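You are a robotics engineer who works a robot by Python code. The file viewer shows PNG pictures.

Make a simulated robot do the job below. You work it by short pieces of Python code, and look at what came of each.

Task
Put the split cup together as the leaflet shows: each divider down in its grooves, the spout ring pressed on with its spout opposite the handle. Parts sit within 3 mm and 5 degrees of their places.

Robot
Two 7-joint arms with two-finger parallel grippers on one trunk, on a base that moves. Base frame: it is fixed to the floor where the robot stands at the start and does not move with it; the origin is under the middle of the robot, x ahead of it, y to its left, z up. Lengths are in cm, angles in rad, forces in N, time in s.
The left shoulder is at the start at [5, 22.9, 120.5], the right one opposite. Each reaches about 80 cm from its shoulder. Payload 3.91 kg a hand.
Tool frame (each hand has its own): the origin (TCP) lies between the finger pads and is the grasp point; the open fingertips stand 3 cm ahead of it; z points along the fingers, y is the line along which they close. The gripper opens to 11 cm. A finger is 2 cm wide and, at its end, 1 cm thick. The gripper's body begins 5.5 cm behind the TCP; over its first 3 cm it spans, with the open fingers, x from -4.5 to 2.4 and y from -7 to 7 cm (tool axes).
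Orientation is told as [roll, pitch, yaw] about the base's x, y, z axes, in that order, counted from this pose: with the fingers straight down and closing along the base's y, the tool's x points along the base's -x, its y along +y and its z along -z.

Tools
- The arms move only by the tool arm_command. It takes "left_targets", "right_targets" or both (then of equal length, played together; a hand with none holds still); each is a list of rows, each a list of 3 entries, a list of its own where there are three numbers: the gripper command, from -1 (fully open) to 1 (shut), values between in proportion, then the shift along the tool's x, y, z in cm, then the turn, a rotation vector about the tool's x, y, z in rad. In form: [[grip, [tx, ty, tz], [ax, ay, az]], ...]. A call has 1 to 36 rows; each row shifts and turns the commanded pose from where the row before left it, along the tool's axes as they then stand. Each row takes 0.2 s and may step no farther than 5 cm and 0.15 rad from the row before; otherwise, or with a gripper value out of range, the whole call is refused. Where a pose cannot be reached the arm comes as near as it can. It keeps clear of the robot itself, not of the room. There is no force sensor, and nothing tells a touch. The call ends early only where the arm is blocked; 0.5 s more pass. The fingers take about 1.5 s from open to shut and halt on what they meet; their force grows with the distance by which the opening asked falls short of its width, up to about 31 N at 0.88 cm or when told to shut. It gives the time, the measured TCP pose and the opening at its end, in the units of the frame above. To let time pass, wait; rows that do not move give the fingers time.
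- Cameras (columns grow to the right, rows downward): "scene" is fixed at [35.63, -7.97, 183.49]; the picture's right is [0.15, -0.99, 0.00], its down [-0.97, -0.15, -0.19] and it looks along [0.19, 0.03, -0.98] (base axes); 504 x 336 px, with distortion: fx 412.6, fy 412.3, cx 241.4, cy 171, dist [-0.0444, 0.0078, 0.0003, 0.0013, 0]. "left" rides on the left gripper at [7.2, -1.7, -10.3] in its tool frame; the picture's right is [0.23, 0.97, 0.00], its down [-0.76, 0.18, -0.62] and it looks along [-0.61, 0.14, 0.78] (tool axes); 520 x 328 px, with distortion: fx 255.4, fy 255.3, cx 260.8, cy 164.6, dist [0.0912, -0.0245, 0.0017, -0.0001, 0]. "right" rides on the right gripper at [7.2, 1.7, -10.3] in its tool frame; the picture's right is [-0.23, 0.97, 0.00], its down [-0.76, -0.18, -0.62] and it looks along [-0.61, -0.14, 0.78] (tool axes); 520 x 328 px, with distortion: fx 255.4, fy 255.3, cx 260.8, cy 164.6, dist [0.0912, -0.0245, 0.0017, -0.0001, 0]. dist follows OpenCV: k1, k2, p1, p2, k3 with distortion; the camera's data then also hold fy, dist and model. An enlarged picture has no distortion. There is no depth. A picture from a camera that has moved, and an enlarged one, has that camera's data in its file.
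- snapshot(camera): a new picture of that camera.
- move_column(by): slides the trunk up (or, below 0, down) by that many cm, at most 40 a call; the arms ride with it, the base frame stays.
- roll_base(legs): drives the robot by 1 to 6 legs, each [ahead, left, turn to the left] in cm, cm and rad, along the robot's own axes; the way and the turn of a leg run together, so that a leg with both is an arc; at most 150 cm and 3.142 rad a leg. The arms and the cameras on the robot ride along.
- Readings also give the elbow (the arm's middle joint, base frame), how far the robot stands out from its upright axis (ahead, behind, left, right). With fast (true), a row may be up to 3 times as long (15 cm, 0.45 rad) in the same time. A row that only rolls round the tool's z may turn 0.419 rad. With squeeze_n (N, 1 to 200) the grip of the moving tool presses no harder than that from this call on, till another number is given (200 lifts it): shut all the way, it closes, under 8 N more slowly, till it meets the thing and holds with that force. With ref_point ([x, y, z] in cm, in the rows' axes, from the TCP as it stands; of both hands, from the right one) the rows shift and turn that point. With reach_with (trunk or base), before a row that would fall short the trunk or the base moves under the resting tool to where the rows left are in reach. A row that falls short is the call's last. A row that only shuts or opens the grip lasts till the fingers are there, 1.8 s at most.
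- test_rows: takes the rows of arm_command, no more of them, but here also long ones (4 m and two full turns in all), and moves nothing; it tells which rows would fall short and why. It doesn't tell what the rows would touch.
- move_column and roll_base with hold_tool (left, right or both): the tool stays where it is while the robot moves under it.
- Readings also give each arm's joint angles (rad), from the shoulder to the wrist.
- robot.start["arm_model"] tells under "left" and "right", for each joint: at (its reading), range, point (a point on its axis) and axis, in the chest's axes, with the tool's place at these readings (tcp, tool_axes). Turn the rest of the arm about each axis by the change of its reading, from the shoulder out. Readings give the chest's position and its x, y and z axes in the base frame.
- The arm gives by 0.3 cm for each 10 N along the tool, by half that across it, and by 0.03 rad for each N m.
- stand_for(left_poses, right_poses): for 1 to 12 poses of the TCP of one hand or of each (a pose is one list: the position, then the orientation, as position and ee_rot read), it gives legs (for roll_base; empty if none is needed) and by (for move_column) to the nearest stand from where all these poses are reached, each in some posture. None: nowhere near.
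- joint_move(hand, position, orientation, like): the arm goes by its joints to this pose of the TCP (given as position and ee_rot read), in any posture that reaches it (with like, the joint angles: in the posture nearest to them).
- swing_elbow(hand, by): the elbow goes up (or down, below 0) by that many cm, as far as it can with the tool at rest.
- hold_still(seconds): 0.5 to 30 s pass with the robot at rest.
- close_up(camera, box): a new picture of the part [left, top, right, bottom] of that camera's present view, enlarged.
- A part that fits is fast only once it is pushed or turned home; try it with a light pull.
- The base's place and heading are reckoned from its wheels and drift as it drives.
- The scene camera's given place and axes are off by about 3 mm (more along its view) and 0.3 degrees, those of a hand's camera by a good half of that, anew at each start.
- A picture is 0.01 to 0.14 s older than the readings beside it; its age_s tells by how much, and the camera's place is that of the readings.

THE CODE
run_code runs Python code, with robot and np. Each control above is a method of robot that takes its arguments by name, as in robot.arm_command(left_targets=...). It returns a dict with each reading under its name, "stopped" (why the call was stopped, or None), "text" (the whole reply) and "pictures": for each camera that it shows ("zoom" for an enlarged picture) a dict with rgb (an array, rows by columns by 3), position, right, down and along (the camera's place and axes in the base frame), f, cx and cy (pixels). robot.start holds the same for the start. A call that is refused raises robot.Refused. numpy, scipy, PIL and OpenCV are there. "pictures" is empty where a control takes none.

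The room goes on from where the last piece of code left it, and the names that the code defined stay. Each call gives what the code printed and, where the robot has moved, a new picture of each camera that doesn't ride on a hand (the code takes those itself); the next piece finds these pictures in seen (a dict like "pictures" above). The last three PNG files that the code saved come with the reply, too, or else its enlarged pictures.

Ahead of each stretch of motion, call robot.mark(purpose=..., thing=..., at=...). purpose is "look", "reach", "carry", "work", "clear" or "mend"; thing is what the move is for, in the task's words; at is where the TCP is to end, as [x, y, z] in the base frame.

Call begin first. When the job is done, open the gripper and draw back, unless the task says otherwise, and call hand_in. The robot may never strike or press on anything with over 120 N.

Request:
begin()

```text
The code runs in /workdir/runs/start0.
t: 0.0
left_position: [32.02, 14.87, 120.88]
left_ee_rot: [-0.001, 0.0, 0.0]
left_opening: 11.02
left_joint angles: [1.899, 0.744, -1.234, 2.086, -1.058, 1.911, -1.667]
left_elbow: [27.5, 42.54, 128.69]
right_position: [38.49, -15.66, 113.4]
right_ee_rot: [0.001, 0.0, 0.002]
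right_opening: 11.0
right_joint angles: [-0.616, 2.559, 0.822, 1.998, -0.888, 1.222, -2.154]
right_elbow: [21.52, -39.04, 141.5]
trunk travel left (down, up): [-42.5, 7.8]
robot x, y, heading: [-0.07, -0.32, 0.002]
stands out: [43.3, 29.5, 49.2, 45.9]
chest position: [0.04, 0.04, 120.55]
chest axes: [[1.0, 0.0, 0.0], [0.0, 1.0, 0.0], [0.0, 0.0, 1.0]]
at 0 s; pictures: scene
```

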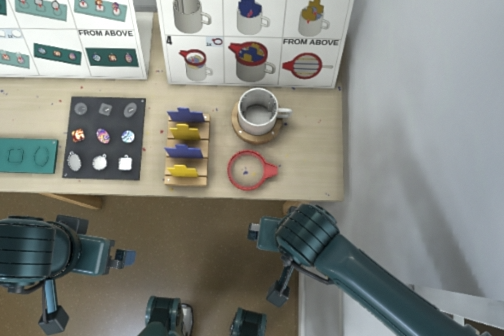

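```python
from PIL import Image
import cv2
def save(p,name,scale=1):
    im=Image.fromarray(p['rgb'] if isinstance(p,dict) else p)
    if scale!=1: im=im.resize((int(im.width*scale),int(im.height*scale)),Image.LANCZOS)
    im.save(name)
print(robot.start.keys())
r=robot.close_up(camera='scene',box=[150,0,360,100]);print(r['text']); zl=r['pictures']['zoom'];print(zl['rgb'].shape, {k:v for k,v in zl.items() if k!='rgb'})
save(zl,'a.png')
r=robot.close_up(camera='scene',box=[150,80,310,200]); zz=r['pictures']['zoom']; save(zz,'b.png')
print(robot.start['arm_model'])
```

```text
dict_keys(['stopped', 'text', 't', 'left_position', 'left_ee_rot', 'left_opening', 'left_joint angles', 'left_elbow', 'right_position', 'right_ee_rot', 'right_opening', 'right_joint angles', 'right_elbow', 'trunk travel left (down, up)', 'robot x, y, heading', 'stands out', 'chest position', 'chest axes', 'pictures', 'arm_model'])
2.38 times; it has an f, cx and cy of its own
(332, 504, 3) {'position': array([ 35.63,  -7.97, 183.49]), 'right': array([ 0.1528, -0.9883,  0.    ]), 'down': array([-0.9695, -0.1499, -0.1938]), 'along': array([ 0.1915,  0.0296, -0.981 ]), 'f': 980.0, 'cx': 219.5, 'cy': 423.0, 'age_s': 0.015}
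{'left': {'at': [1.89874, 0.74386, -1.23342, 2.08602, -1.05749, 1.91079, -1.66609], 'range': [[-1.15192, 2.96706], [-0.40143, 2.56563], [-2.56563, 2.56563], [0.03491, 2.51327], [-2.86234, 2.86234], [-2.00713, 2.00713], [-3.00197, 3.00197]], 'point': [[5.0, 16.46, 0.0], [5.0, 22.9, 0.0], [11.48, 29.2, 2.2], [27.59, 42.5, 8.39], [30.16, 33.99, 12.53], [32.0, 14.86, 19.36], [32.0, 14.85, 13.86]], 'axis': [[0.0, -1.0, 0.0], [-0.3222, 0.0, 0.9467], [-0.6967, -0.6771, -0.2371], [0.5162, -0.2436, -0.8211], [-0.0903, 0.9379, -0.335], [0.9954, 0.0956, -0.0007], [0.0005, 0.0016, 1.0]], 'slides': [False, False, False, False, False, False, False], 'tcp': [31.99, 14.83, 0.36], 'tool_axes': [[-1.0, -0.0004, 0.0005], [-0.0004, 1.0, -0.0016], [-0.0005, -0.0016, -1.0]]}, 'right': {'at': [-0.6161, 2.55848, 0.8224, 1.9991, -0.8875, 1.2226, -2.15321], 'range': [[-1.15192, 2.96706], [-0.40143, 2.56563], [-2.56563, 2.56563], [0.03491, 2.51327], [-2.86234, 2.86234], [-2.00713, 2.00713], [-3.00197, 3.00197]], 'point': [[5.0, -16.46, 0.0], [5.0, -22.9, 0.0], [9.49, -28.02, 6.34], [21.53, -38.74, 20.99], [28.03, -31.7, 18.9], [38.57, -15.68, 11.94], [38.57, -15.68, 6.44]], 'axis': [[0.0, -1.0, 0.0], [-0.8161, 0.0, 0.5779], [0.4824, -0.5506, 0.6813], [-0.3816, 0.568, 0.7292], [0.5169, 0.7852, -0.3411], [-0.8352, 0.5499, 0.0003], [-0.0002, 0.0003, -1.0]], 'slides': [False, False, False, False, False, False, False], 'tcp': [38.57, -15.68, -7.06], 'tool_axes': [[-1.0, -0.0001, 0.0002], [-0.0001, 1.0, 0.0003], [-0.0002, 0.0003, -1.0]]}}
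at 0 s; pictures: a.png, b.png
```

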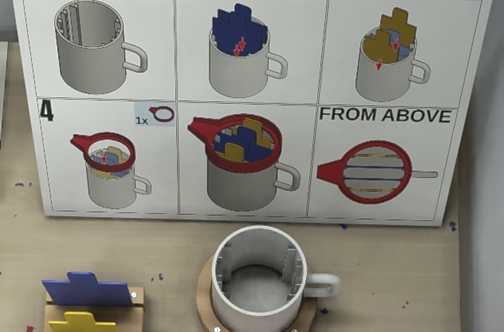

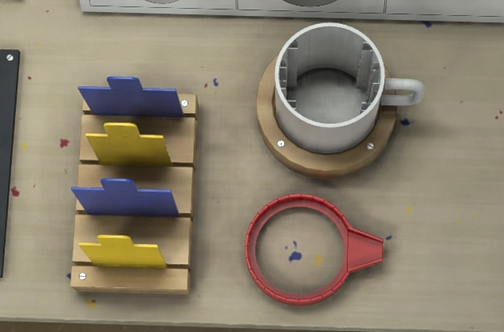

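```python
def zoom(cam,box,name=None,scale=2):
    r=robot.close_up(camera=cam,box=box); z=r['pictures']['zoom']
    if name: save(z,name,scale)
    return z
z_cup=zoom('scene',[222,83,306,145],'a.png')
z_ring=zoom('scene',[214,142,298,198],'b.png')
z_rack=zoom('scene',[130,100,256,190],'c.png')
for z in (z_cup,z_ring,z_rack): print(z['rgb'].shape,z['f'],z['cx'],z['cy'])
```

```text
(332, 504, 3) 2198.8 131.2 470.4
(332, 504, 3) 2440.5 165.5 171.6
(332, 504, 3) 1512.3 430.3 261.6
at 0 s; pictures: a.png, b.png, c.png
```

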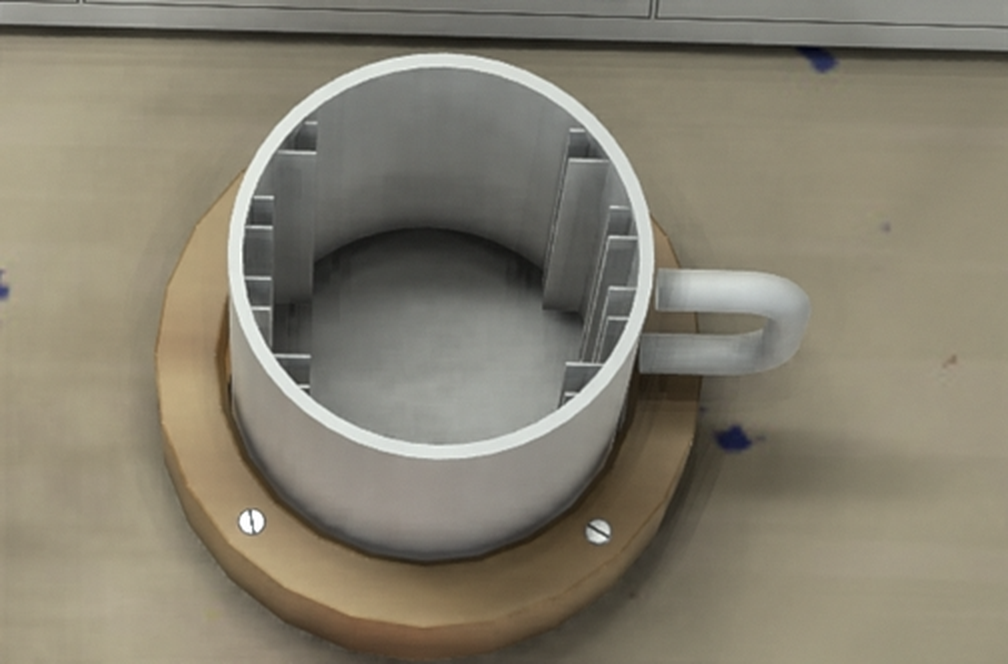

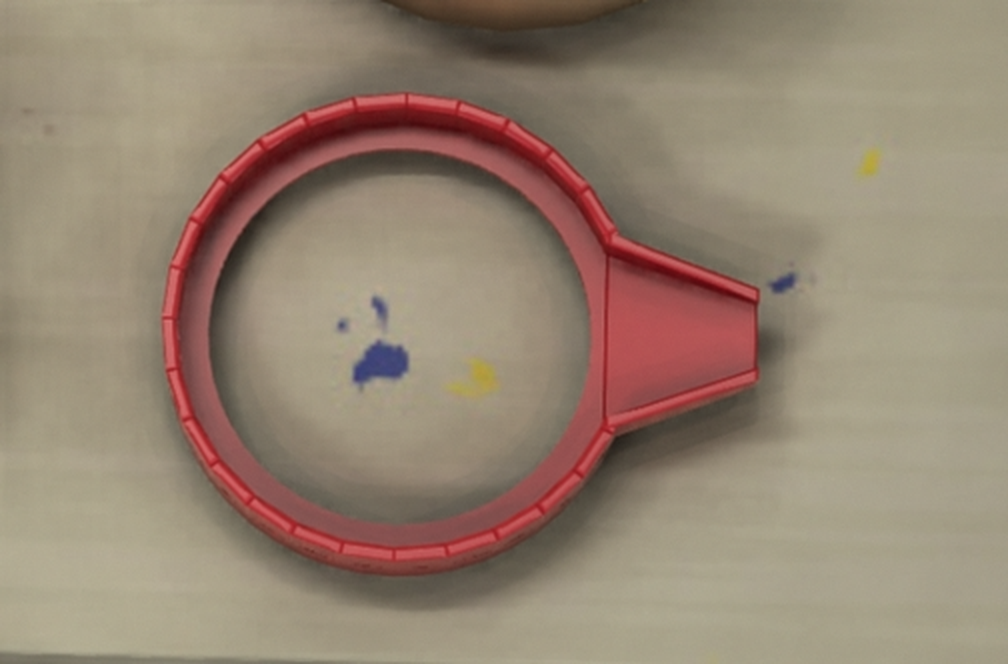

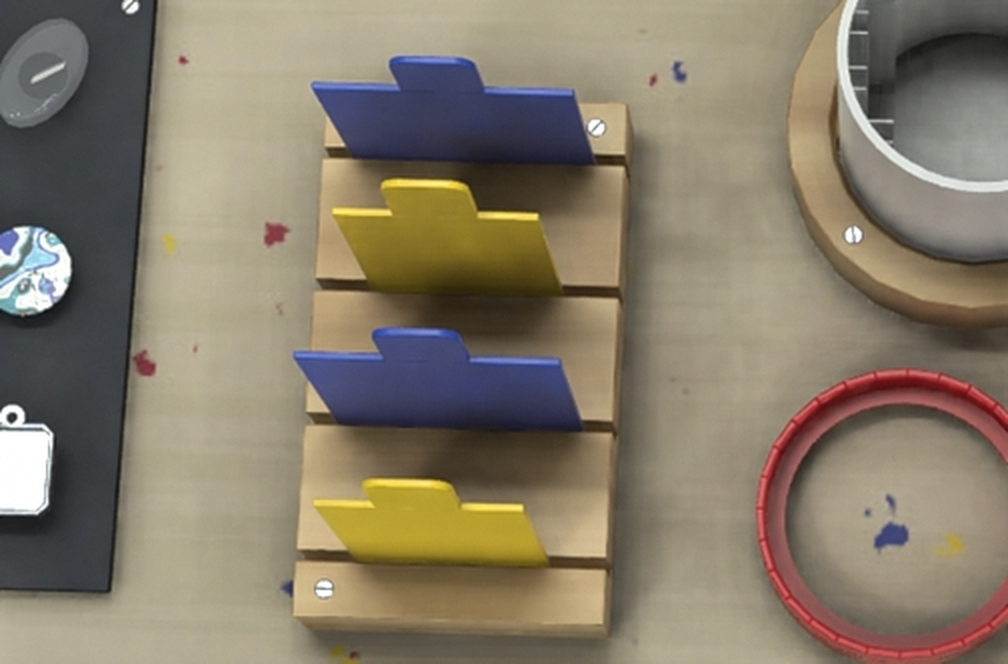

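```python
z1=zoom('scene',[160,0,290,85],'a.png')
z2=zoom('scene',[260,0,360,85],'b.png')
pl=robot.snapshot(camera='left')['pictures']['left'];pr=robot.snapshot(camera='right')['pictures']['right']
save(np.vstack([pl['rgb'],pr['rgb']]),'c.png',1.5)
print({k:v for k,v in pr.items() if k!='rgb'})
```

```text
{'position': array([ 31.24, -14.1 , 123.89]), 'right': array([0.2264, 0.9741, 0.0011]), 'down': array([ 0.7617, -0.1777,  0.623 ]), 'along': array([ 0.607 , -0.1401, -0.7822]), 'f': 255.4, 'cx': 260.8, 'cy': 164.6, 'fy': 255.3, 'dist': array([ 0.0912, -0.0245,  0.0017, -0.0001,  0.    ]), 'model': 'radial', 'age_s': 0.013}
at 0 s; pictures: a.png, b.png, c.png
```

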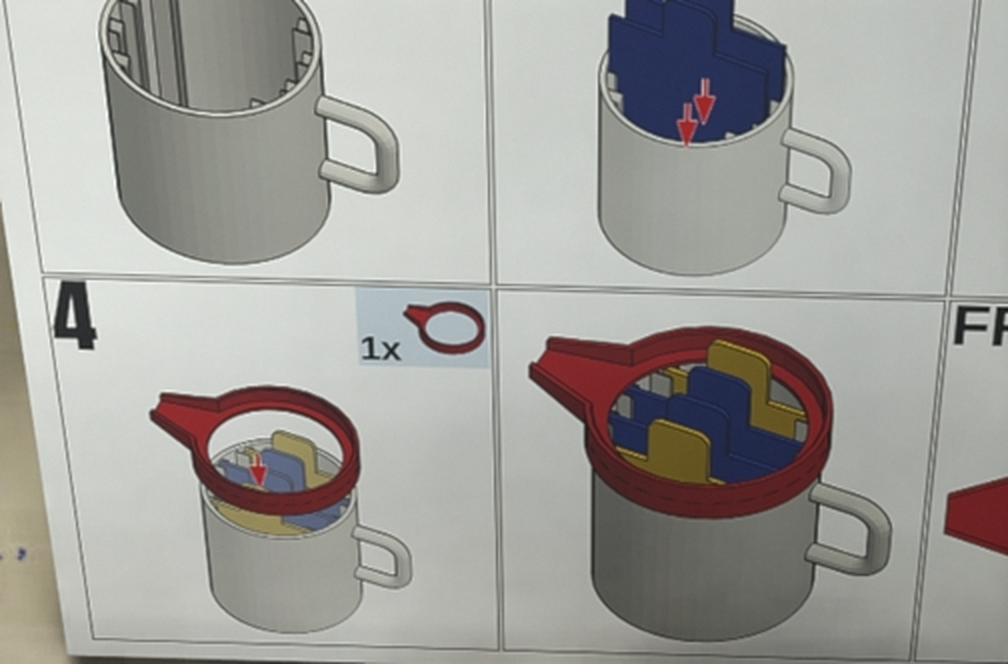

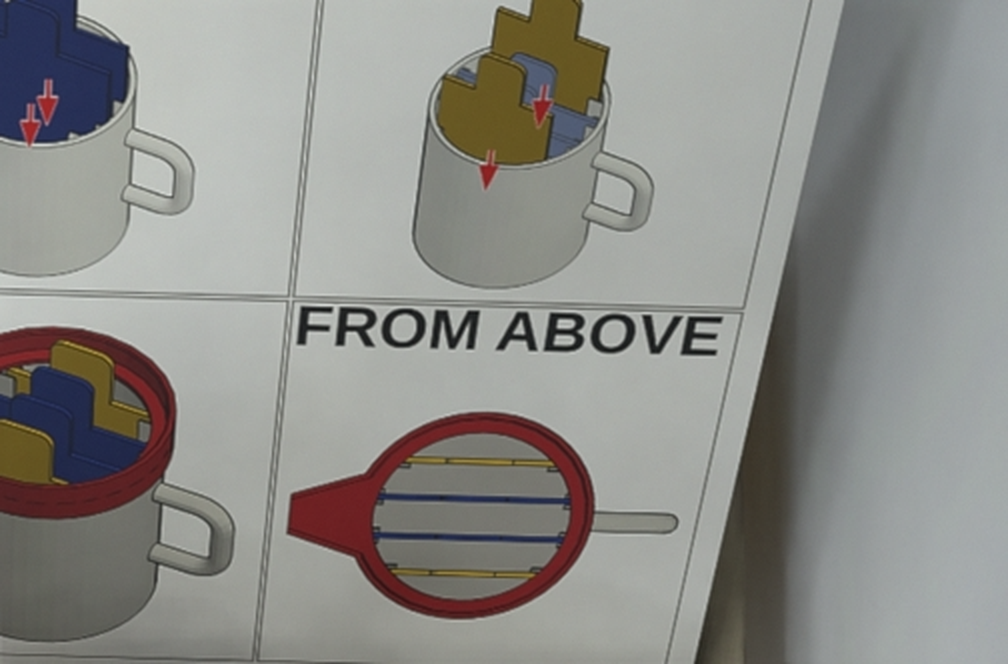

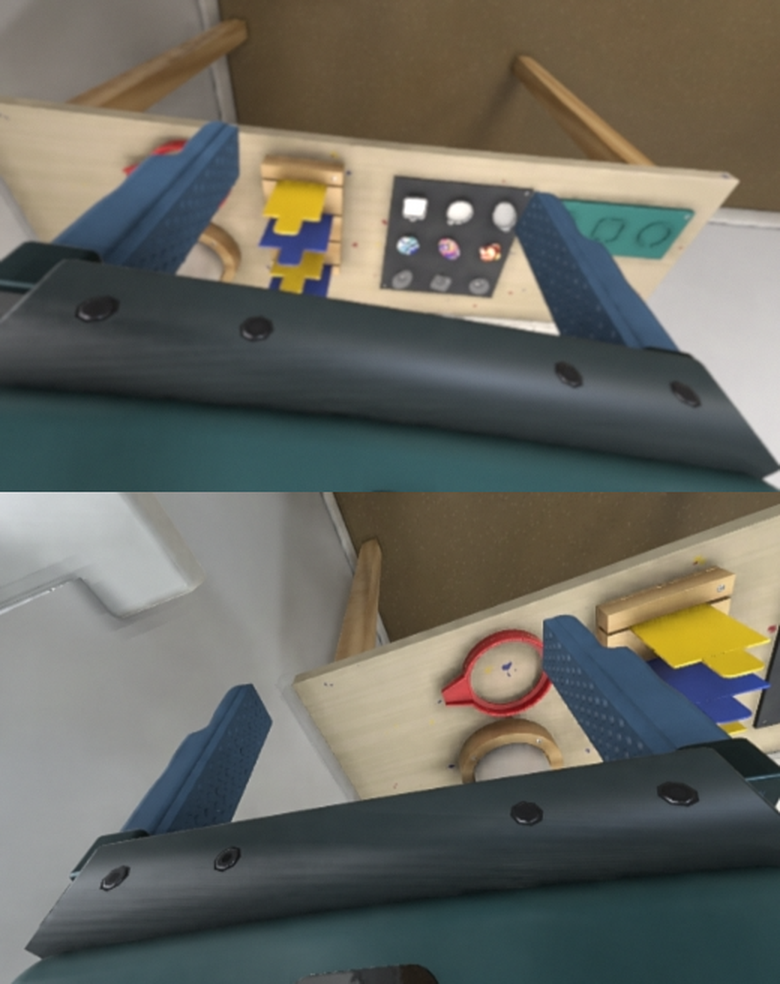

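```python
def ray(p,u,v):
    if 'dist' in p and p.get('dist') is not None:
        K=np.array([[p['f'],0,p['cx']],[0,p.get('fy',p['f']),p['cy']],[0,0,1]])
        x,y=cv2.undistortPoints(np.array([[[u,v]]],float),K,np.array(p['dist'],float)).ravel()
    else:
        x=(u-p['cx'])/p['f'];y=(v-p['cy'])/p['f']
    d=np.array(p['along'])+x*np.array(p['right'])+y*np.array(p['down'])
    return np.array(p['position'],float),d/np.linalg.norm(d)
def proj(p,X):
    X=np.atleast_2d(np.array(X,float))-np.array(p['position'])
    z=X@np.array(p['along']);x=X@np.array(p['right'])/z;y=X@np.array(p['down'])/z
    if 'dist' in p and p.get('dist') is not None:
        k1,k2,p1,p2,k3=p['dist'];r2=x*x+y*y;g=1+k1*r2+k2*r2**2+k3*r2**3
        x,y=x*g+2*p1*x*y+p2*(r2+2*x*x),y*g+p1*(r2+2*y*y)+2*p2*x*y
    return np.stack([p['f']*x+p['cx'],p.get('fy',p['f'])*y+p['cy']],1)
def onz(p,u,v,z):
    o,d=ray(p,u,v);return o+d*(z-o[2])/d[2]
def tri(*obs):
    A=np.zeros((3,3));b=np.zeros(3);R=[]
    for p,u,v in obs:
        o,d=ray(p,u,v);M=np.eye(3)-np.outer(d,d);A+=M;b+=M@o;R.append((o,M))
    X=np.linalg.solve(A,b)
    return X.round(2),[round(float(np.linalg.norm(M@(X-o))),2) for o,M in R]
def s2(u,v,s=2): return ((u+.5)/s-.5,(v+.5)/s-.5)
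zl_rack=zoom('left',[140,95,270,200],'a.png')
zr_rack=zoom('right',[385,40,520,170],'b.png')
zr_ring=zoom('right',[270,80,400,200],'c.png')
for z in (zl_rack,zr_rack,zr_ring): print(z['rgb'].shape,{k:v for k,v in z.items() if k!='rgb'})
```

```text
(327, 520, 3) {'position': array([ 24.64,  13.03, 131.28]), 'right': array([-0.2288,  0.9735, -0.0016]), 'down': array([0.7617, 0.18  , 0.6224]), 'along': array([ 0.6062,  0.1412, -0.7827]), 'f': 799.9, 'cx': 431.1, 'cy': 216.8, 'age_s': 0.047}
(327, 520, 3) {'position': array([ 31.24, -14.1 , 123.89]), 'right': array([0.2264, 0.9741, 0.0011]), 'down': array([ 0.7617, -0.1777,  0.623 ]), 'along': array([ 0.607 , -0.1401, -0.7822]), 'f': 663.8, 'cx': -143.5, 'cy': 313.8, 'age_s': 0.013}
(327, 520, 3) {'position': array([ 31.24, -14.1 , 123.89]), 'right': array([0.2264, 0.9741, 0.0011]), 'down': array([ 0.7617, -0.1777,  0.623 ]), 'along': array([ 0.607 , -0.1401, -0.7822]), 'f': 701.1, 'cx': 60.8, 'cy': 230.5, 'age_s': 0.013}
at 0 s; pictures: a.png, b.png, c.png
```

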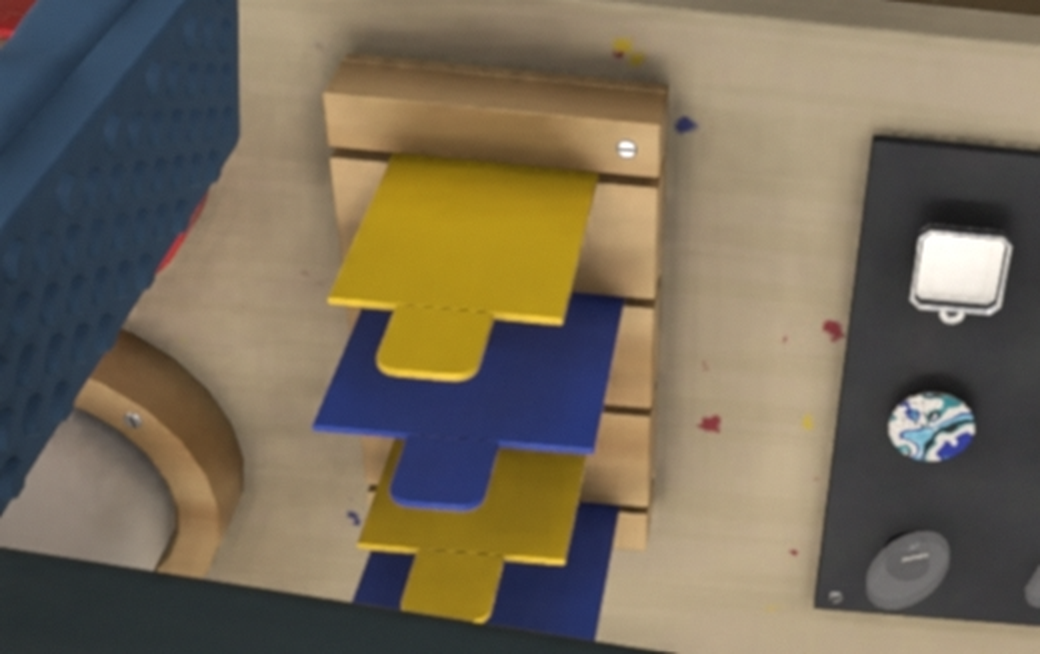

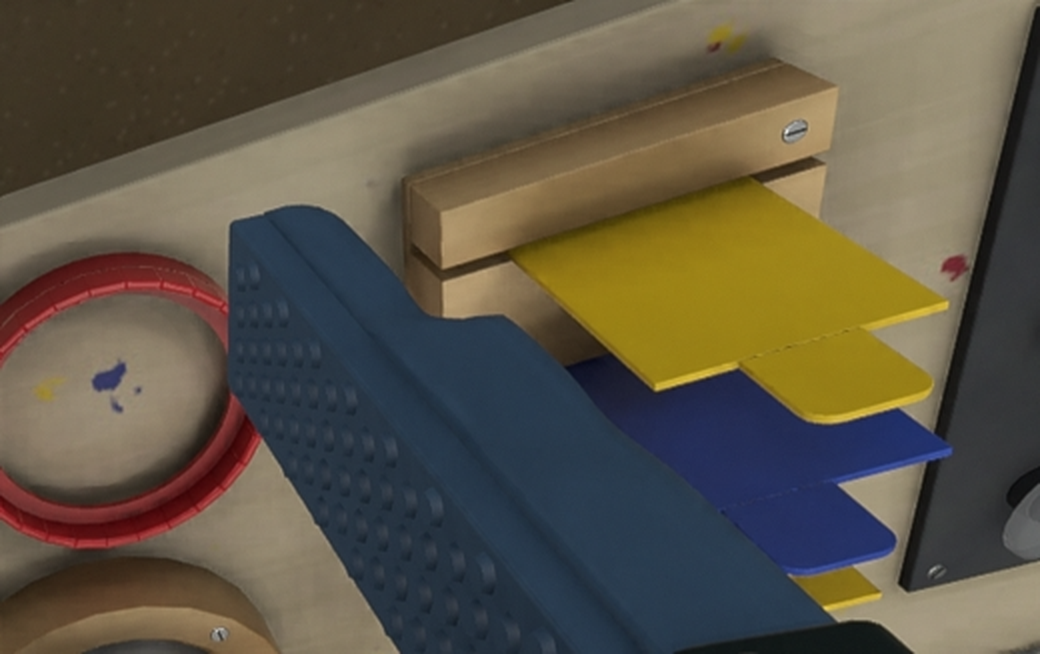

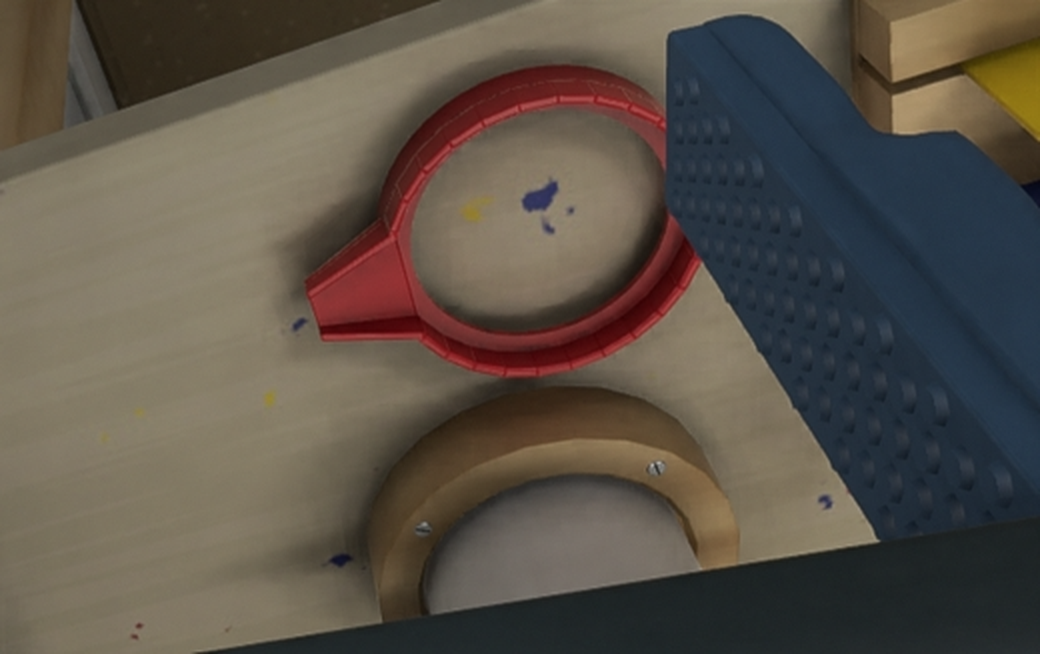

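```python
def O(p,u,v): return (p,)+s2(u,v)
pts={
'rack screw':[O(z_rack,324,589),O(zl_rack,626,149),O(zr_rack,794,131)],
'red spot':[O(z_rack,144,362),O(zl_rack,833,330),O(zr_rack,954,266)],
'red spot2':[O(z_rack,275,234),O(zl_rack,710,424)],
'blue spot ring':[O(z_ring,382,361),O(zr_ring,540,196)],
'blue spot spout':[O(z_ring,783,282),O(zr_ring,299,324)],
'blue spot handle':[O(z_cup,733,438),O(zr_ring,340,560)],
'screwL':[O(z_cup,252,521),O(zr_ring,656,467),O(zl_rack,133,419)],
'screwR':[O(z_cup,598,531),O(zr_ring,423,529)],
'Y1 shoulder L':[O(z_rack,315,501),O(zl_rack,562,322),O(zr_rack,948,305)],
'Y1 shoulder R':[O(z_rack,522,506),O(zl_rack,329,301),O(zr_rack,656,388)],
'B1 shoulder L':[O(z_rack,294,353),O(zl_rack,594,450),O(zr_rack,951,452)],
'B1 shoulder R':[O(z_rack,559,360),O(zl_rack,314,428)],
'Y2 shoulder L':[O(z_rack,333,210),O(zl_rack,567,562),O(zr_rack,881,595)],
'Y2 shoulder R':[O(z_rack,538,214),O(zl_rack,359,546)],
'Y1 tab top':[O(z_rack,407,482),O(zl_rack,424,378),O(zr_rack,872,409)],
'B1 tab top':[O(z_rack,416,331),O(zl_rack,436,506),O(zr_rack,845,565)],
'spout tip far':[O(z_ring,758,291),O(zr_ring,322,338)],
'spout tip near':[O(z_ring,758,378),O(zr_ring,305,282)],
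'spout base far':[O(z_ring,613,238),O(zr_ring,421,336)],
'spout base near':[O(z_ring,611,430),O(zr_ring,388,226)],
'rack top corner NL':[O(z_rack,294,616),O(zl_rack,665,124),O(zr_rack,838,85)],
'rack top corner NR':[O(z_rack,605,626),O(zl_rack,325,93),O(zr_rack,440,211)],
}
for k,v in pts.items(): print(k,*tri(*v))
```

```text
rack screw [49.38 11.51 87.69] [0.24, 0.22, 0.1]
red spot [56.52 19.56 84.68] [0.23, 0.24, 0.13]
red spot2 [61.71 16.01 84.64] [0.21, 0.21]
blue spot ring [54.84 -5.99 83.9 ] [0.07, 0.07]
blue spot spout [ 57.79 -14.08  83.97] [0.01, 0.01]
blue spot handle [ 68.66 -14.12  84.17] [0.05, 0.05]
screwL [63.6  -3.53 87.82] [0.28, 0.14, 0.29]
screwR [ 64.98 -11.15  87.24] [0.01, 0.01]
Y1 shoulder L [50.88 10.81 95.07] [0.22, 0.2, 0.14]
Y1 shoulder R [51.64  4.62 95.11] [0.27, 0.25, 0.13]
B1 shoulder L [55.28 12.27 95.01] [0.22, 0.24, 0.11]
B1 shoulder R [56.35  4.27 94.98] [0.24, 0.24]
Y2 shoulder L [59.91 11.99 94.96] [0.18, 0.19, 0.13]
Y2 shoulder R [60.8   5.7  94.93] [0.23, 0.23]
Y1 tab top [51.41  7.69 97.82] [0.18, 0.16, 0.13]
B1 tab top [55.88  8.28 97.82] [0.17, 0.18, 0.11]
spout tip far [ 57.04 -13.45  86.15] [0.0, 0.0]
spout tip near [ 55.43 -13.71  85.23] [0.04, 0.04]
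spout base far [ 57.67 -10.36  86.18] [0.02, 0.02]
spout base near [ 53.85 -10.9   85.5 ] [0.02, 0.02]
rack top corner NL [48.42 12.46 87.43] [0.18, 0.17, 0.1]
rack top corner NR [49.57  2.47 87.66] [0.21, 0.17, 0.13]
at 0 s; pictures: none, as the robot has not moved
```

```python
ps=robot.snapshot(camera='scene')['pictures']['scene']
save(ps,'a.png',2.5)
zw=zoom('scene',[270,170,504,336],'b.png')
zw2=zoom('right',[0,0,270,200],'c.png')
print(zw['f'],zw['cx'],zw['cy'],zw2['f'],zw2['cx'],zw2['cy'])
```

```text
806.5 -25.0 1.9 428.2 427.8 268.2
at 0 s; pictures: a.png, b.png, c.png
```

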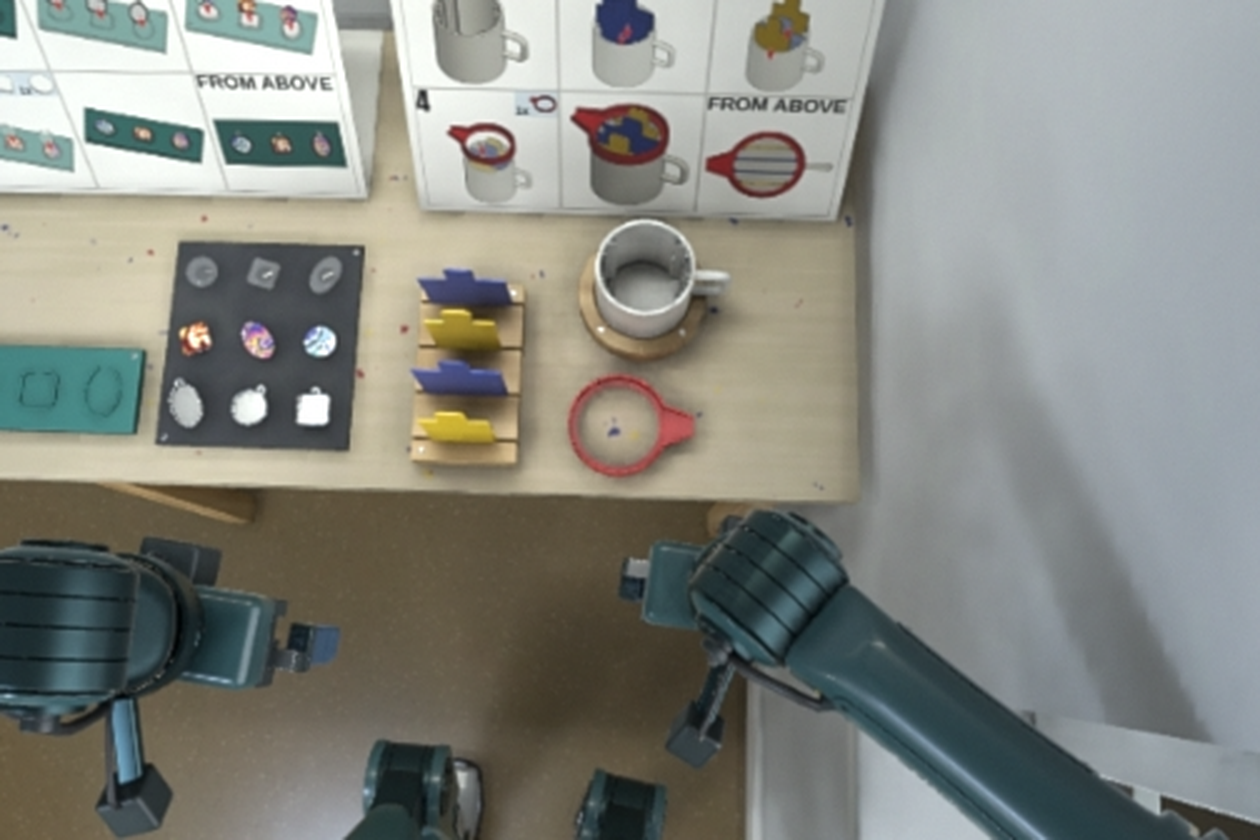

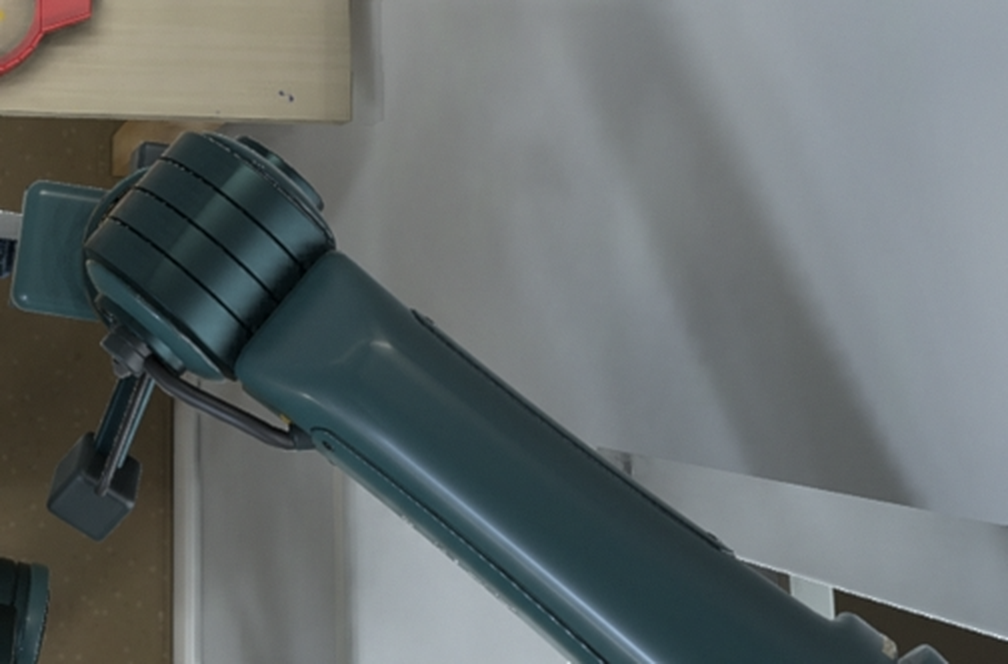

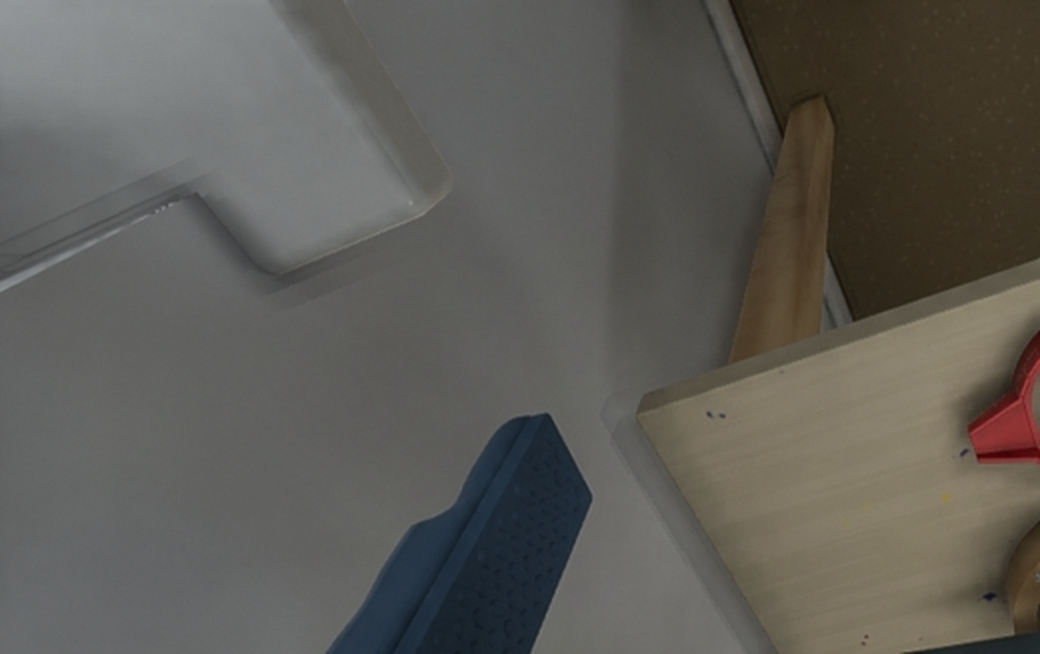

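```python
from scipy.optimize import least_squares
from scipy.ndimage import map_coordinates, gaussian_filter
def circ(P):
    P=np.array(P)[:,:2];A=np.c_[2*P,np.ones(len(P))];s=np.linalg.lstsq(A,(P**2).sum(1),rcond=None)[0]
    r=np.sqrt(s[2]+s[0]**2+s[1]**2);return s[:2].round(2),round(r,3),(np.linalg.norm(P-s[:2],axis=1)-r).round(2)
def Z(p,uv,z): return np.array([onz(p,*s2(u,v),z) for u,v in uv])
rim=[(441,53),(228,255),(655,258),(441,459),(300,105),(590,110)]
for z in (93,94,95,96): print(z,circ(Z(z_cup,rim,z)))
hold=[(156,352),(699,360),(425,627),(243,173),(653,215),(255,570),(600,565)]
print('holder',circ(Z(z_cup,hold,87.3)))
cupb=[(430,556),(280,497),(580,490),(236,400),(622,410)]
print('cupb',circ(Z(z_cup,cupb,87.3)))
print('screws',Z(z_cup,[(252,521),(598,531)],87.3))
ribsL=[(316,122),(316,152),(273,197),(273,226),(271,278),(271,307),(309,356),(309,387)]
ribsR=[(569,129),(569,159),(610,206),(609,236),(608,287),(608,317),(566,364),(565,393)]
L=Z(z_cup,ribsL,94);R=Z(z_cup,ribsR,94)
for a,b in zip(L,R): print(a.round(2),b.round(2),np.degrees(np.arctan2((a-b)[1],(a-b)[0])).round(2),np.linalg.norm(a-b).round(2))
ringo=[(405,94),(163,322),(400,560),(258,143),(553,148),(246,510),(545,515)]
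print('ring',circ(Z(z_ring,ringo,86)))
ringi=[(400,149),(210,335),(590,335),(400,523)]
print('ring flange',circ(Z(z_ring,ringi,85)))
# leaflet: bottom corners on the table and side edges
for uv in [(420,210),(838,219)]: print('leaf',onz(ps,uv[0]/2.5,uv[1]/2.5,84.3))
print('table corner',onz(ps,857/2.5,500/2.5,84.3),onz(ps,0,479/2.5,84.3))
print('leg feet',onz(ps,248/2.5,505/2.5,0),onz(ps,715/2.5,520/2.5,0))
print('wheel',onz(ps,480/2.5,765/2.5,10),onz(ps,400/2.5,742/2.5,25),onz(ps,630/2.5,775/2.5,25))
```

```text
93 (array([68.87, -6.76]), np.float64(4.619), array([ 0.  ,  0.01, -0.01, -0.  , -0.02,  0.02]))
94 (array([68.5 , -6.77]), np.float64(4.568), array([ 0.  ,  0.01, -0.01, -0.  , -0.02,  0.02]))
95 (array([68.13, -6.78]), np.float64(4.517), array([ 0.  ,  0.01, -0.01, -0.  , -0.02,  0.02]))
96 (array([67.77, -6.8 ]), np.float64(4.466), array([ 0.  ,  0.01, -0.01, -0.  , -0.02,  0.02]))
holder (array([68.34, -6.72]), np.float64(6.25), array([-0.03, -0.03,  0.02, -0.03,  0.07,  0.06, -0.07]))
cupb (array([68.21, -6.76]), np.float64(4.51), array([-0.04,  0.07, -0.01, -0.04,  0.02]))
screws [[ 63.99107921  -3.33515347  87.3       ]
 [ 64.95881933 -11.13897562  87.3       ]]
[71.05 -3.65 94.  ] [71.72 -9.06 94.  ] 97.11 5.45
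[70.37 -3.75 94.  ] [71.05 -9.15 94.  ] 97.11 5.44
[69.22 -3.   94.  ] [ 70.13 -10.17  94.  ] 97.18 7.23
[68.58 -3.1  94.  ] [ 69.45 -10.24  94.  ] 96.99 7.2
[67.41 -3.23 94.  ] [ 68.31 -10.38  94.  ] 97.18 7.21
[66.77 -3.33 94.  ] [ 67.65 -10.47  94.  ] 97.01 7.2
[65.81 -4.3  94.  ] [66.47 -9.73 94.  ] 96.92 5.48
[65.13 -4.4  94.  ] [65.83 -9.8  94.  ] 97.39 5.45
ring (array([55.23, -6.37]), np.float64(4.858), array([ 0.02, -0.01, -0.05, -0.03,  0.02,  0.06, -0.  ]))
ring flange (array([55.26, -6.36]), np.float64(3.917), array([ 0.01, -0.01, -0.01,  0.01]))
leaf [74.63369917 17.14275041 84.3       ]
leaf [ 80.20730396 -25.38577864  84.3       ]
table corner [ 51.66529022 -30.33753071  84.3       ] [40.77567267 53.12804604 84.3       ]
leg feet [47.63747497 58.59725928  0.        ] [ 57.86370629 -24.64307003   0.        ]
wheel [11.37497944  8.53382342 10.        ] [14.84488694 19.43884237 25.        ] [ 15.49695032 -15.01659952  25.        ]
at 0 s; pictures: none, as the robot has not moved
```

```python
print('jamb',tri(O(zw,630,455),O(zw2,198,194)))
print('table spot',tri(O(zw,287,96),O(zw2,716,414)))
for z in (84.5,85,85.5,86): 
    P=Z(z_cup,[(425,228),(330,258),(535,258)],z); print(z,np.linalg.norm(P[:,:2]-[68.22,-6.77],axis=1).round(2))
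print('inner rim',circ(Z(z_cup,[(441,67),(243,255),(640,258),(441,445)],94.7)))
poses=[[68.2,-6.8,112,0,0,-1.447],[70.9,-6.4,99,0,0,-1.447],[51.4,7.7,112,0,0,-1.447],[55.2,-6.4,87.5,0,0,-1.447],[68.2,-6.8,97,0,0,1.69]]
print(robot.stand_for(right_poses=poses)['text'])
# leaflet lean: left edge of the sheet in the scene picture
A=onz(ps,420/2.5,210/2.5,84.3);B=onz(ps,838/2.5,219/2.5,84.3);w=(A-B)/np.linalg.norm(A-B)
for (uv,P0) in (((390,0),A),((885,0),B)):
    o,d=ray(ps,uv[0]/2.5,uv[1]/2.5);t=((P0-o)@w)/(d@w);X=o+t*d;print(X.round(1),(X-P0).round(1))
```

```text
jamb (array([ 35.52, -50.92,  78.27]), [1.52, 1.52])
table spot (array([ 52.55, -26.68,  83.61]), [0.08, 0.08])
84.5 [4.4  4.26 4.51]
85 [4.21 4.11 4.34]
85.5 [4.03 3.97 4.18]
86 [3.84 3.82 4.02]
inner rim (array([68.24, -6.77]), np.float64(4.218), array([ 0., -0., -0.,  0.]))
legs: [[22.5, 7.5, 0.0]]
by: 0.0
[ 85.9  18.6 103.6] [11.2  1.5 19.3]
[ 92.1 -23.8 104.1] [11.9  1.6 19.8]
at 0 s; pictures: scene
```

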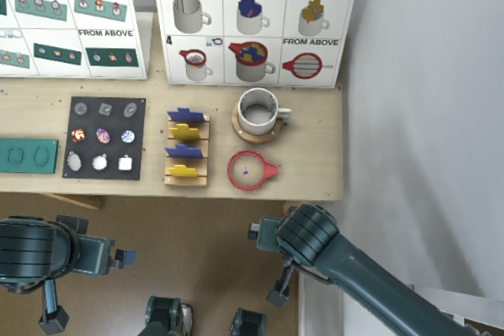

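```python
from scipy.spatial.transform import Rotation as Rot
R0=np.diag([-1.,1,-1])
def Rof(rpy): return Rot.from_euler('xyz',rpy).as_matrix()@R0
def rpyof(R): return Rot.from_matrix(R@R0).as_euler('xyz')
AM=robot.start['arm_model']['right']
def fk(q,m=AM):
    T=np.eye(4);pts=[]
    for i in range(7):
        a=np.array(m['axis'][i]);a=a/np.linalg.norm(a);p=np.array(m['point'][i])
        pts.append(T[:3,:3]@p+T[:3,3])
        Ri=Rot.from_rotvec(a*(q[i]-m['at'][i])).as_matrix();Ti=np.eye(4);Ti[:3,:3]=Ri;Ti[:3,3]=p-Ri@p;T=T@Ti
    return T[:3,:3]@np.array(m['tcp'])+T[:3,3],T[:3,:3]@np.array(m['tool_axes']).T,pts
lo,hi=np.array(AM['range']).T
def ik(P,R,q0,wreg=0.3):
    def f(q):
        p,r,_=fk(q);return np.r_[(p-P),30*Rot.from_matrix(r@R.T).as_rotvec(),wreg*(q-q0)]
    s=least_squares(f,np.clip(q0,lo+.02,hi-.02),bounds=(lo+.01,hi-.01));return s.x,np.linalg.norm(s.fun[:6])
for base in ([16,23,120.55],[20,20,120.55],[20,22,115]):
    q=np.array(AM['at']);print(base)
    cur=np.r_[np.array(AM['tcp'])+base,0,0,0]
    for ps_ in [[56,8,106,0,0,-1.447],[56,8,99,0,0,-1.447],[56,8,112,0,0,-1.447],[70.9,-6.4,112,0,0,-1.447],[70.9,-6.4,99,0,0,-1.447],[51.4,7.7,112,0,0,-1.447],[55.2,-6.4,87.5,0,0,-1.447],[68.2,-6.8,97,0,0,-1.447-np.pi]]:
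        for s in np.linspace(0,1,7)[1:]:
            x=cur+(np.array(ps_)-cur)*s;q,e=ik(x[:3]-base,Rof(x[3:]),q)
        cur=np.array(ps_);el=fk(q)[2][3]+base
        print(ps_[:3],q.round(2),round(e,2),el.round(0),'w',round(-el[0]*.124+el[1]*.992,1))
wn=np.array([-.128,.992,0])
for uv in [(275,275),(198,194),(0,290)]:
    o,d=ray(zw2,*s2(*uv));print((o+d*(-37.8-o@wn)/(d@wn)).round(1))
for uv in [(630,455),(1008,525)]:
    o,d=ray(zw,*s2(*uv));print((o+d*(-37.8-o@wn)/(d@wn)).round(1))
for uv in [(172,600)]: print(onz(zw,*s2(*uv),0)@wn)
```

```text
[16, 23, 120.55]
[56, 8, 106] [-0.86  2.56  0.86  2.01 -1.11  1.13 -0.59] 0.0 [ 42. -16. 137.] w -20.9
[56, 8, 99] [-1.05  2.56  0.86  2.01 -1.32  1.05 -0.49] 0.0 [ 45. -16. 133.] w -21.2
[56, 8, 112] [-0.83  2.5   1.02  1.96 -1.04  1.33 -0.61] 0.0 [ 41. -17. 137.] w -22.0
[70.9, -6.4, 112] [-1.02  2.47  0.96  1.28 -1.09  1.48 -1.24] 0.0 [ 43. -18. 133.] w -23.0
[70.9, -6.4, 99] [-1.14  2.53  0.72  1.33 -1.04  1.13 -1.25] 0.0 [ 45. -17. 130.] w -22.2
[51.4, 7.7, 112] [-0.6   2.53  0.83  2.13 -0.93  1.18 -0.61] 0.0 [ 37. -17. 141.] w -21.0
[55.2, -6.4, 87.5] [-1.11  2.35  0.43  1.95 -1.51  0.72 -0.75] 0.0 [ 42. -21. 129.] w -26.3
[68.2, -6.8, 97] [-1.05  2.56  0.51  1.47 -0.95  0.96  1.89] 0.0 [ 45. -16. 132.] w -21.6
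[20, 20, 120.55]
[56, 8, 106] [-0.93  2.56  1.02  2.13 -1.18  1.18 -0.38] 0.0 [ 47. -19. 136.] w -24.3
[56, 8, 99] [-1.14  2.56  1.01  2.14 -1.42  1.12 -0.28] 0.08 [ 50. -19. 131.] w -24.7
[56, 8, 112] [-0.91  2.5   1.2   2.07 -1.09  1.38 -0.41] 0.0 [ 46. -20. 136.] w -25.5
[70.9, -6.4, 112] [-1.04  2.38  1.11  1.51 -1.19  1.52 -1.05] 0.0 [ 46. -23. 132.] w -28.5
[70.9, -6.4, 99] [-1.14  2.43  0.84  1.56 -1.21  1.15 -1.03] 0.0 [ 48. -22. 130.] w -27.7
[51.4, 7.7, 112] [-0.71  2.51  1.05  2.24 -0.98  1.24 -0.37] 0.0 [ 43. -20. 140.] w -24.9
[55.2, -6.4, 87.5] [-1.14  2.31  0.49  2.11 -1.71  0.78 -0.51] 0.0 [ 45. -25. 128.] w -30.5
[68.2, -6.8, 97] [-0.98  2.54  0.51  1.68 -1.05  0.91  2.08] 0.0 [ 48. -20. 134.] w -25.5
[20, 22, 115]
[56, 8, 106] [-0.66  2.56  0.88  2.1  -0.95  1.18 -0.57] 0.0 [ 42. -17. 135.] w -21.9
[56, 8, 99] [-0.85  2.56  0.86  2.16 -1.17  1.07 -0.44] 0.0 [ 46. -17. 132.] w -22.3
[56, 8, 112] [-0.64  2.51  1.04  2.01 -0.88  1.39 -0.59] 0.0 [ 41. -18. 135.] w -22.9
[70.9, -6.4, 112] [-0.83  2.43  0.92  1.42 -1.02  1.55 -1.17] 0.0 [ 44. -20. 131.] w -25.2
[70.9, -6.4, 99] [-1.02  2.39  0.84  1.55 -1.15  1.27 -1.1 ] 0.0 [ 46. -21. 126.] w -26.5
[51.4, 7.7, 112] [-0.57  2.44  1.06  2.17 -0.85  1.38 -0.49] 0.0 [ 39. -19. 135.] w -24.2
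[55.2, -6.4, 87.5] [-1.    2.12  0.56  2.18 -1.61  0.99 -0.68] 0.0 [ 40. -27. 123.] w -31.5
[68.2, -6.8, 97] [-0.86  2.46  0.53  1.68 -1.02  1.05  2.01] 0.0 [ 45. -20. 130.] w -25.0
[ 36.9 -33.3  98.8]
[ 34.3 -33.7  99.2]
[ 34.2 -33.7 106.1]
[ 34.7 -33.6 121.5]
[ 34.8 -33.6 143.4]
-37.14276255868918
at 0 s; pictures: none, as the robot has not moved
```

```python
robot.mark(purpose='reach',thing='first blue divider',at=[56.5,6.4,113.4])
r=robot.roll_base(legs=[[1,12,0],[17,10,0]]);print(r['text']);last=r
p1=robot.snapshot(camera='right')['pictures']['right'];save(p1,'a.png',2)
```

```text
t: 3.3
left_position: [50.11, 36.5, 120.94]
left_ee_rot: [-0.003, -0.001, 0.005]
left_opening: 11.02
left_joint angles: [1.899, 0.744, -1.234, 2.086, -1.058, 1.911, -1.667]
left_elbow: [45.67, 64.38, 128.84]
right_position: [56.78, 6.13, 113.44]
right_ee_rot: [0.001, -0.002, 0.003]
right_opening: 11.0
right_joint angles: [-0.616, 2.559, 0.822, 2.0, -0.888, 1.222, -2.154]
right_elbow: [40.0, -17.05, 141.53]
trunk travel left (down, up): [-42.5, 7.8]
robot x, y, heading: [18.36, 21.59, 0.012]
stands out: [43.3, 29.5, 49.2, 45.8]
chest position: [18.21, 21.6, 120.51]
chest axes: [[1.0, 0.004, -0.0004], [-0.004, 1.0, -0.0002], [0.0004, 0.0002, 1.0]]
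at 3 s; pictures: scene, a.png
```

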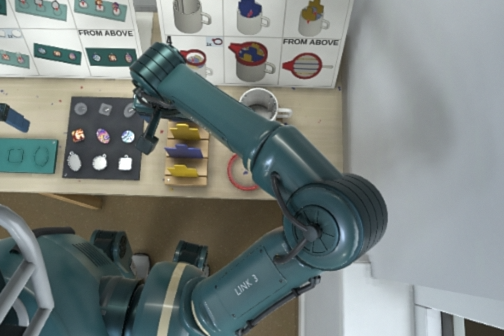

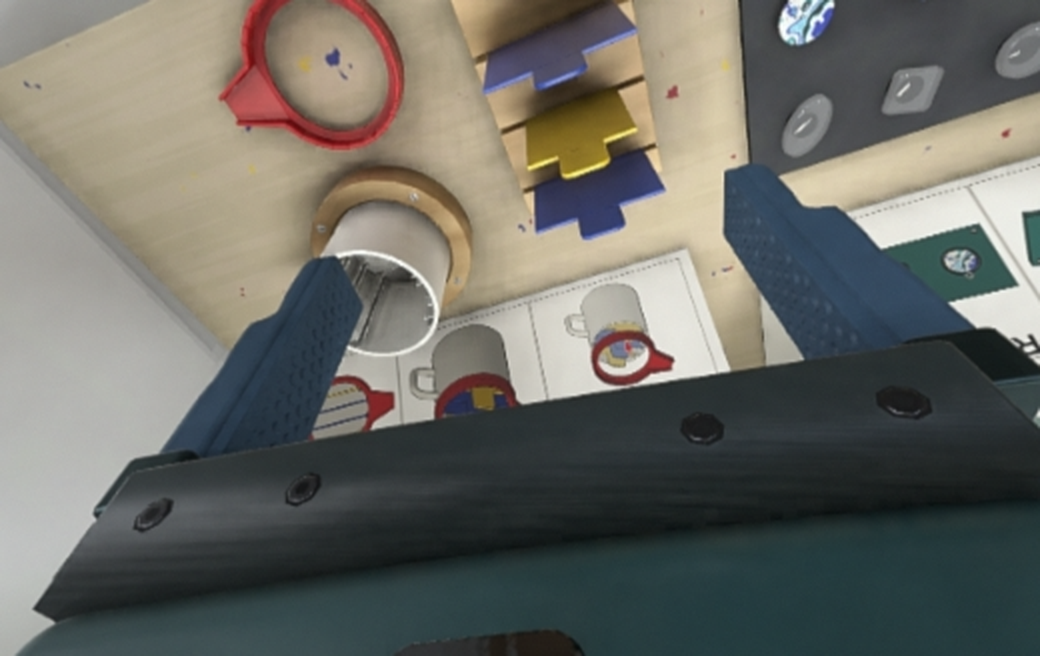

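```python
a_cup=zoom('right',[140,78,260,182],'a.png')
a_ring=zoom('right',[95,0,215,80],'b.png')
a_rack=zoom('right',[225,0,375,125],'c.png')
a_fR=zoom('right',[345,70,435,140]);a_fL=zoom('right',[110,115,200,185])
print(a_cup['position'],a_cup['along'],a_cup['right'])
```

```text
[ 49.54   7.72 123.8 ] [ 0.6067 -0.1395 -0.7826] [ 0.2222  0.975  -0.0016]
at 3 s; pictures: a.png, b.png, c.png
```

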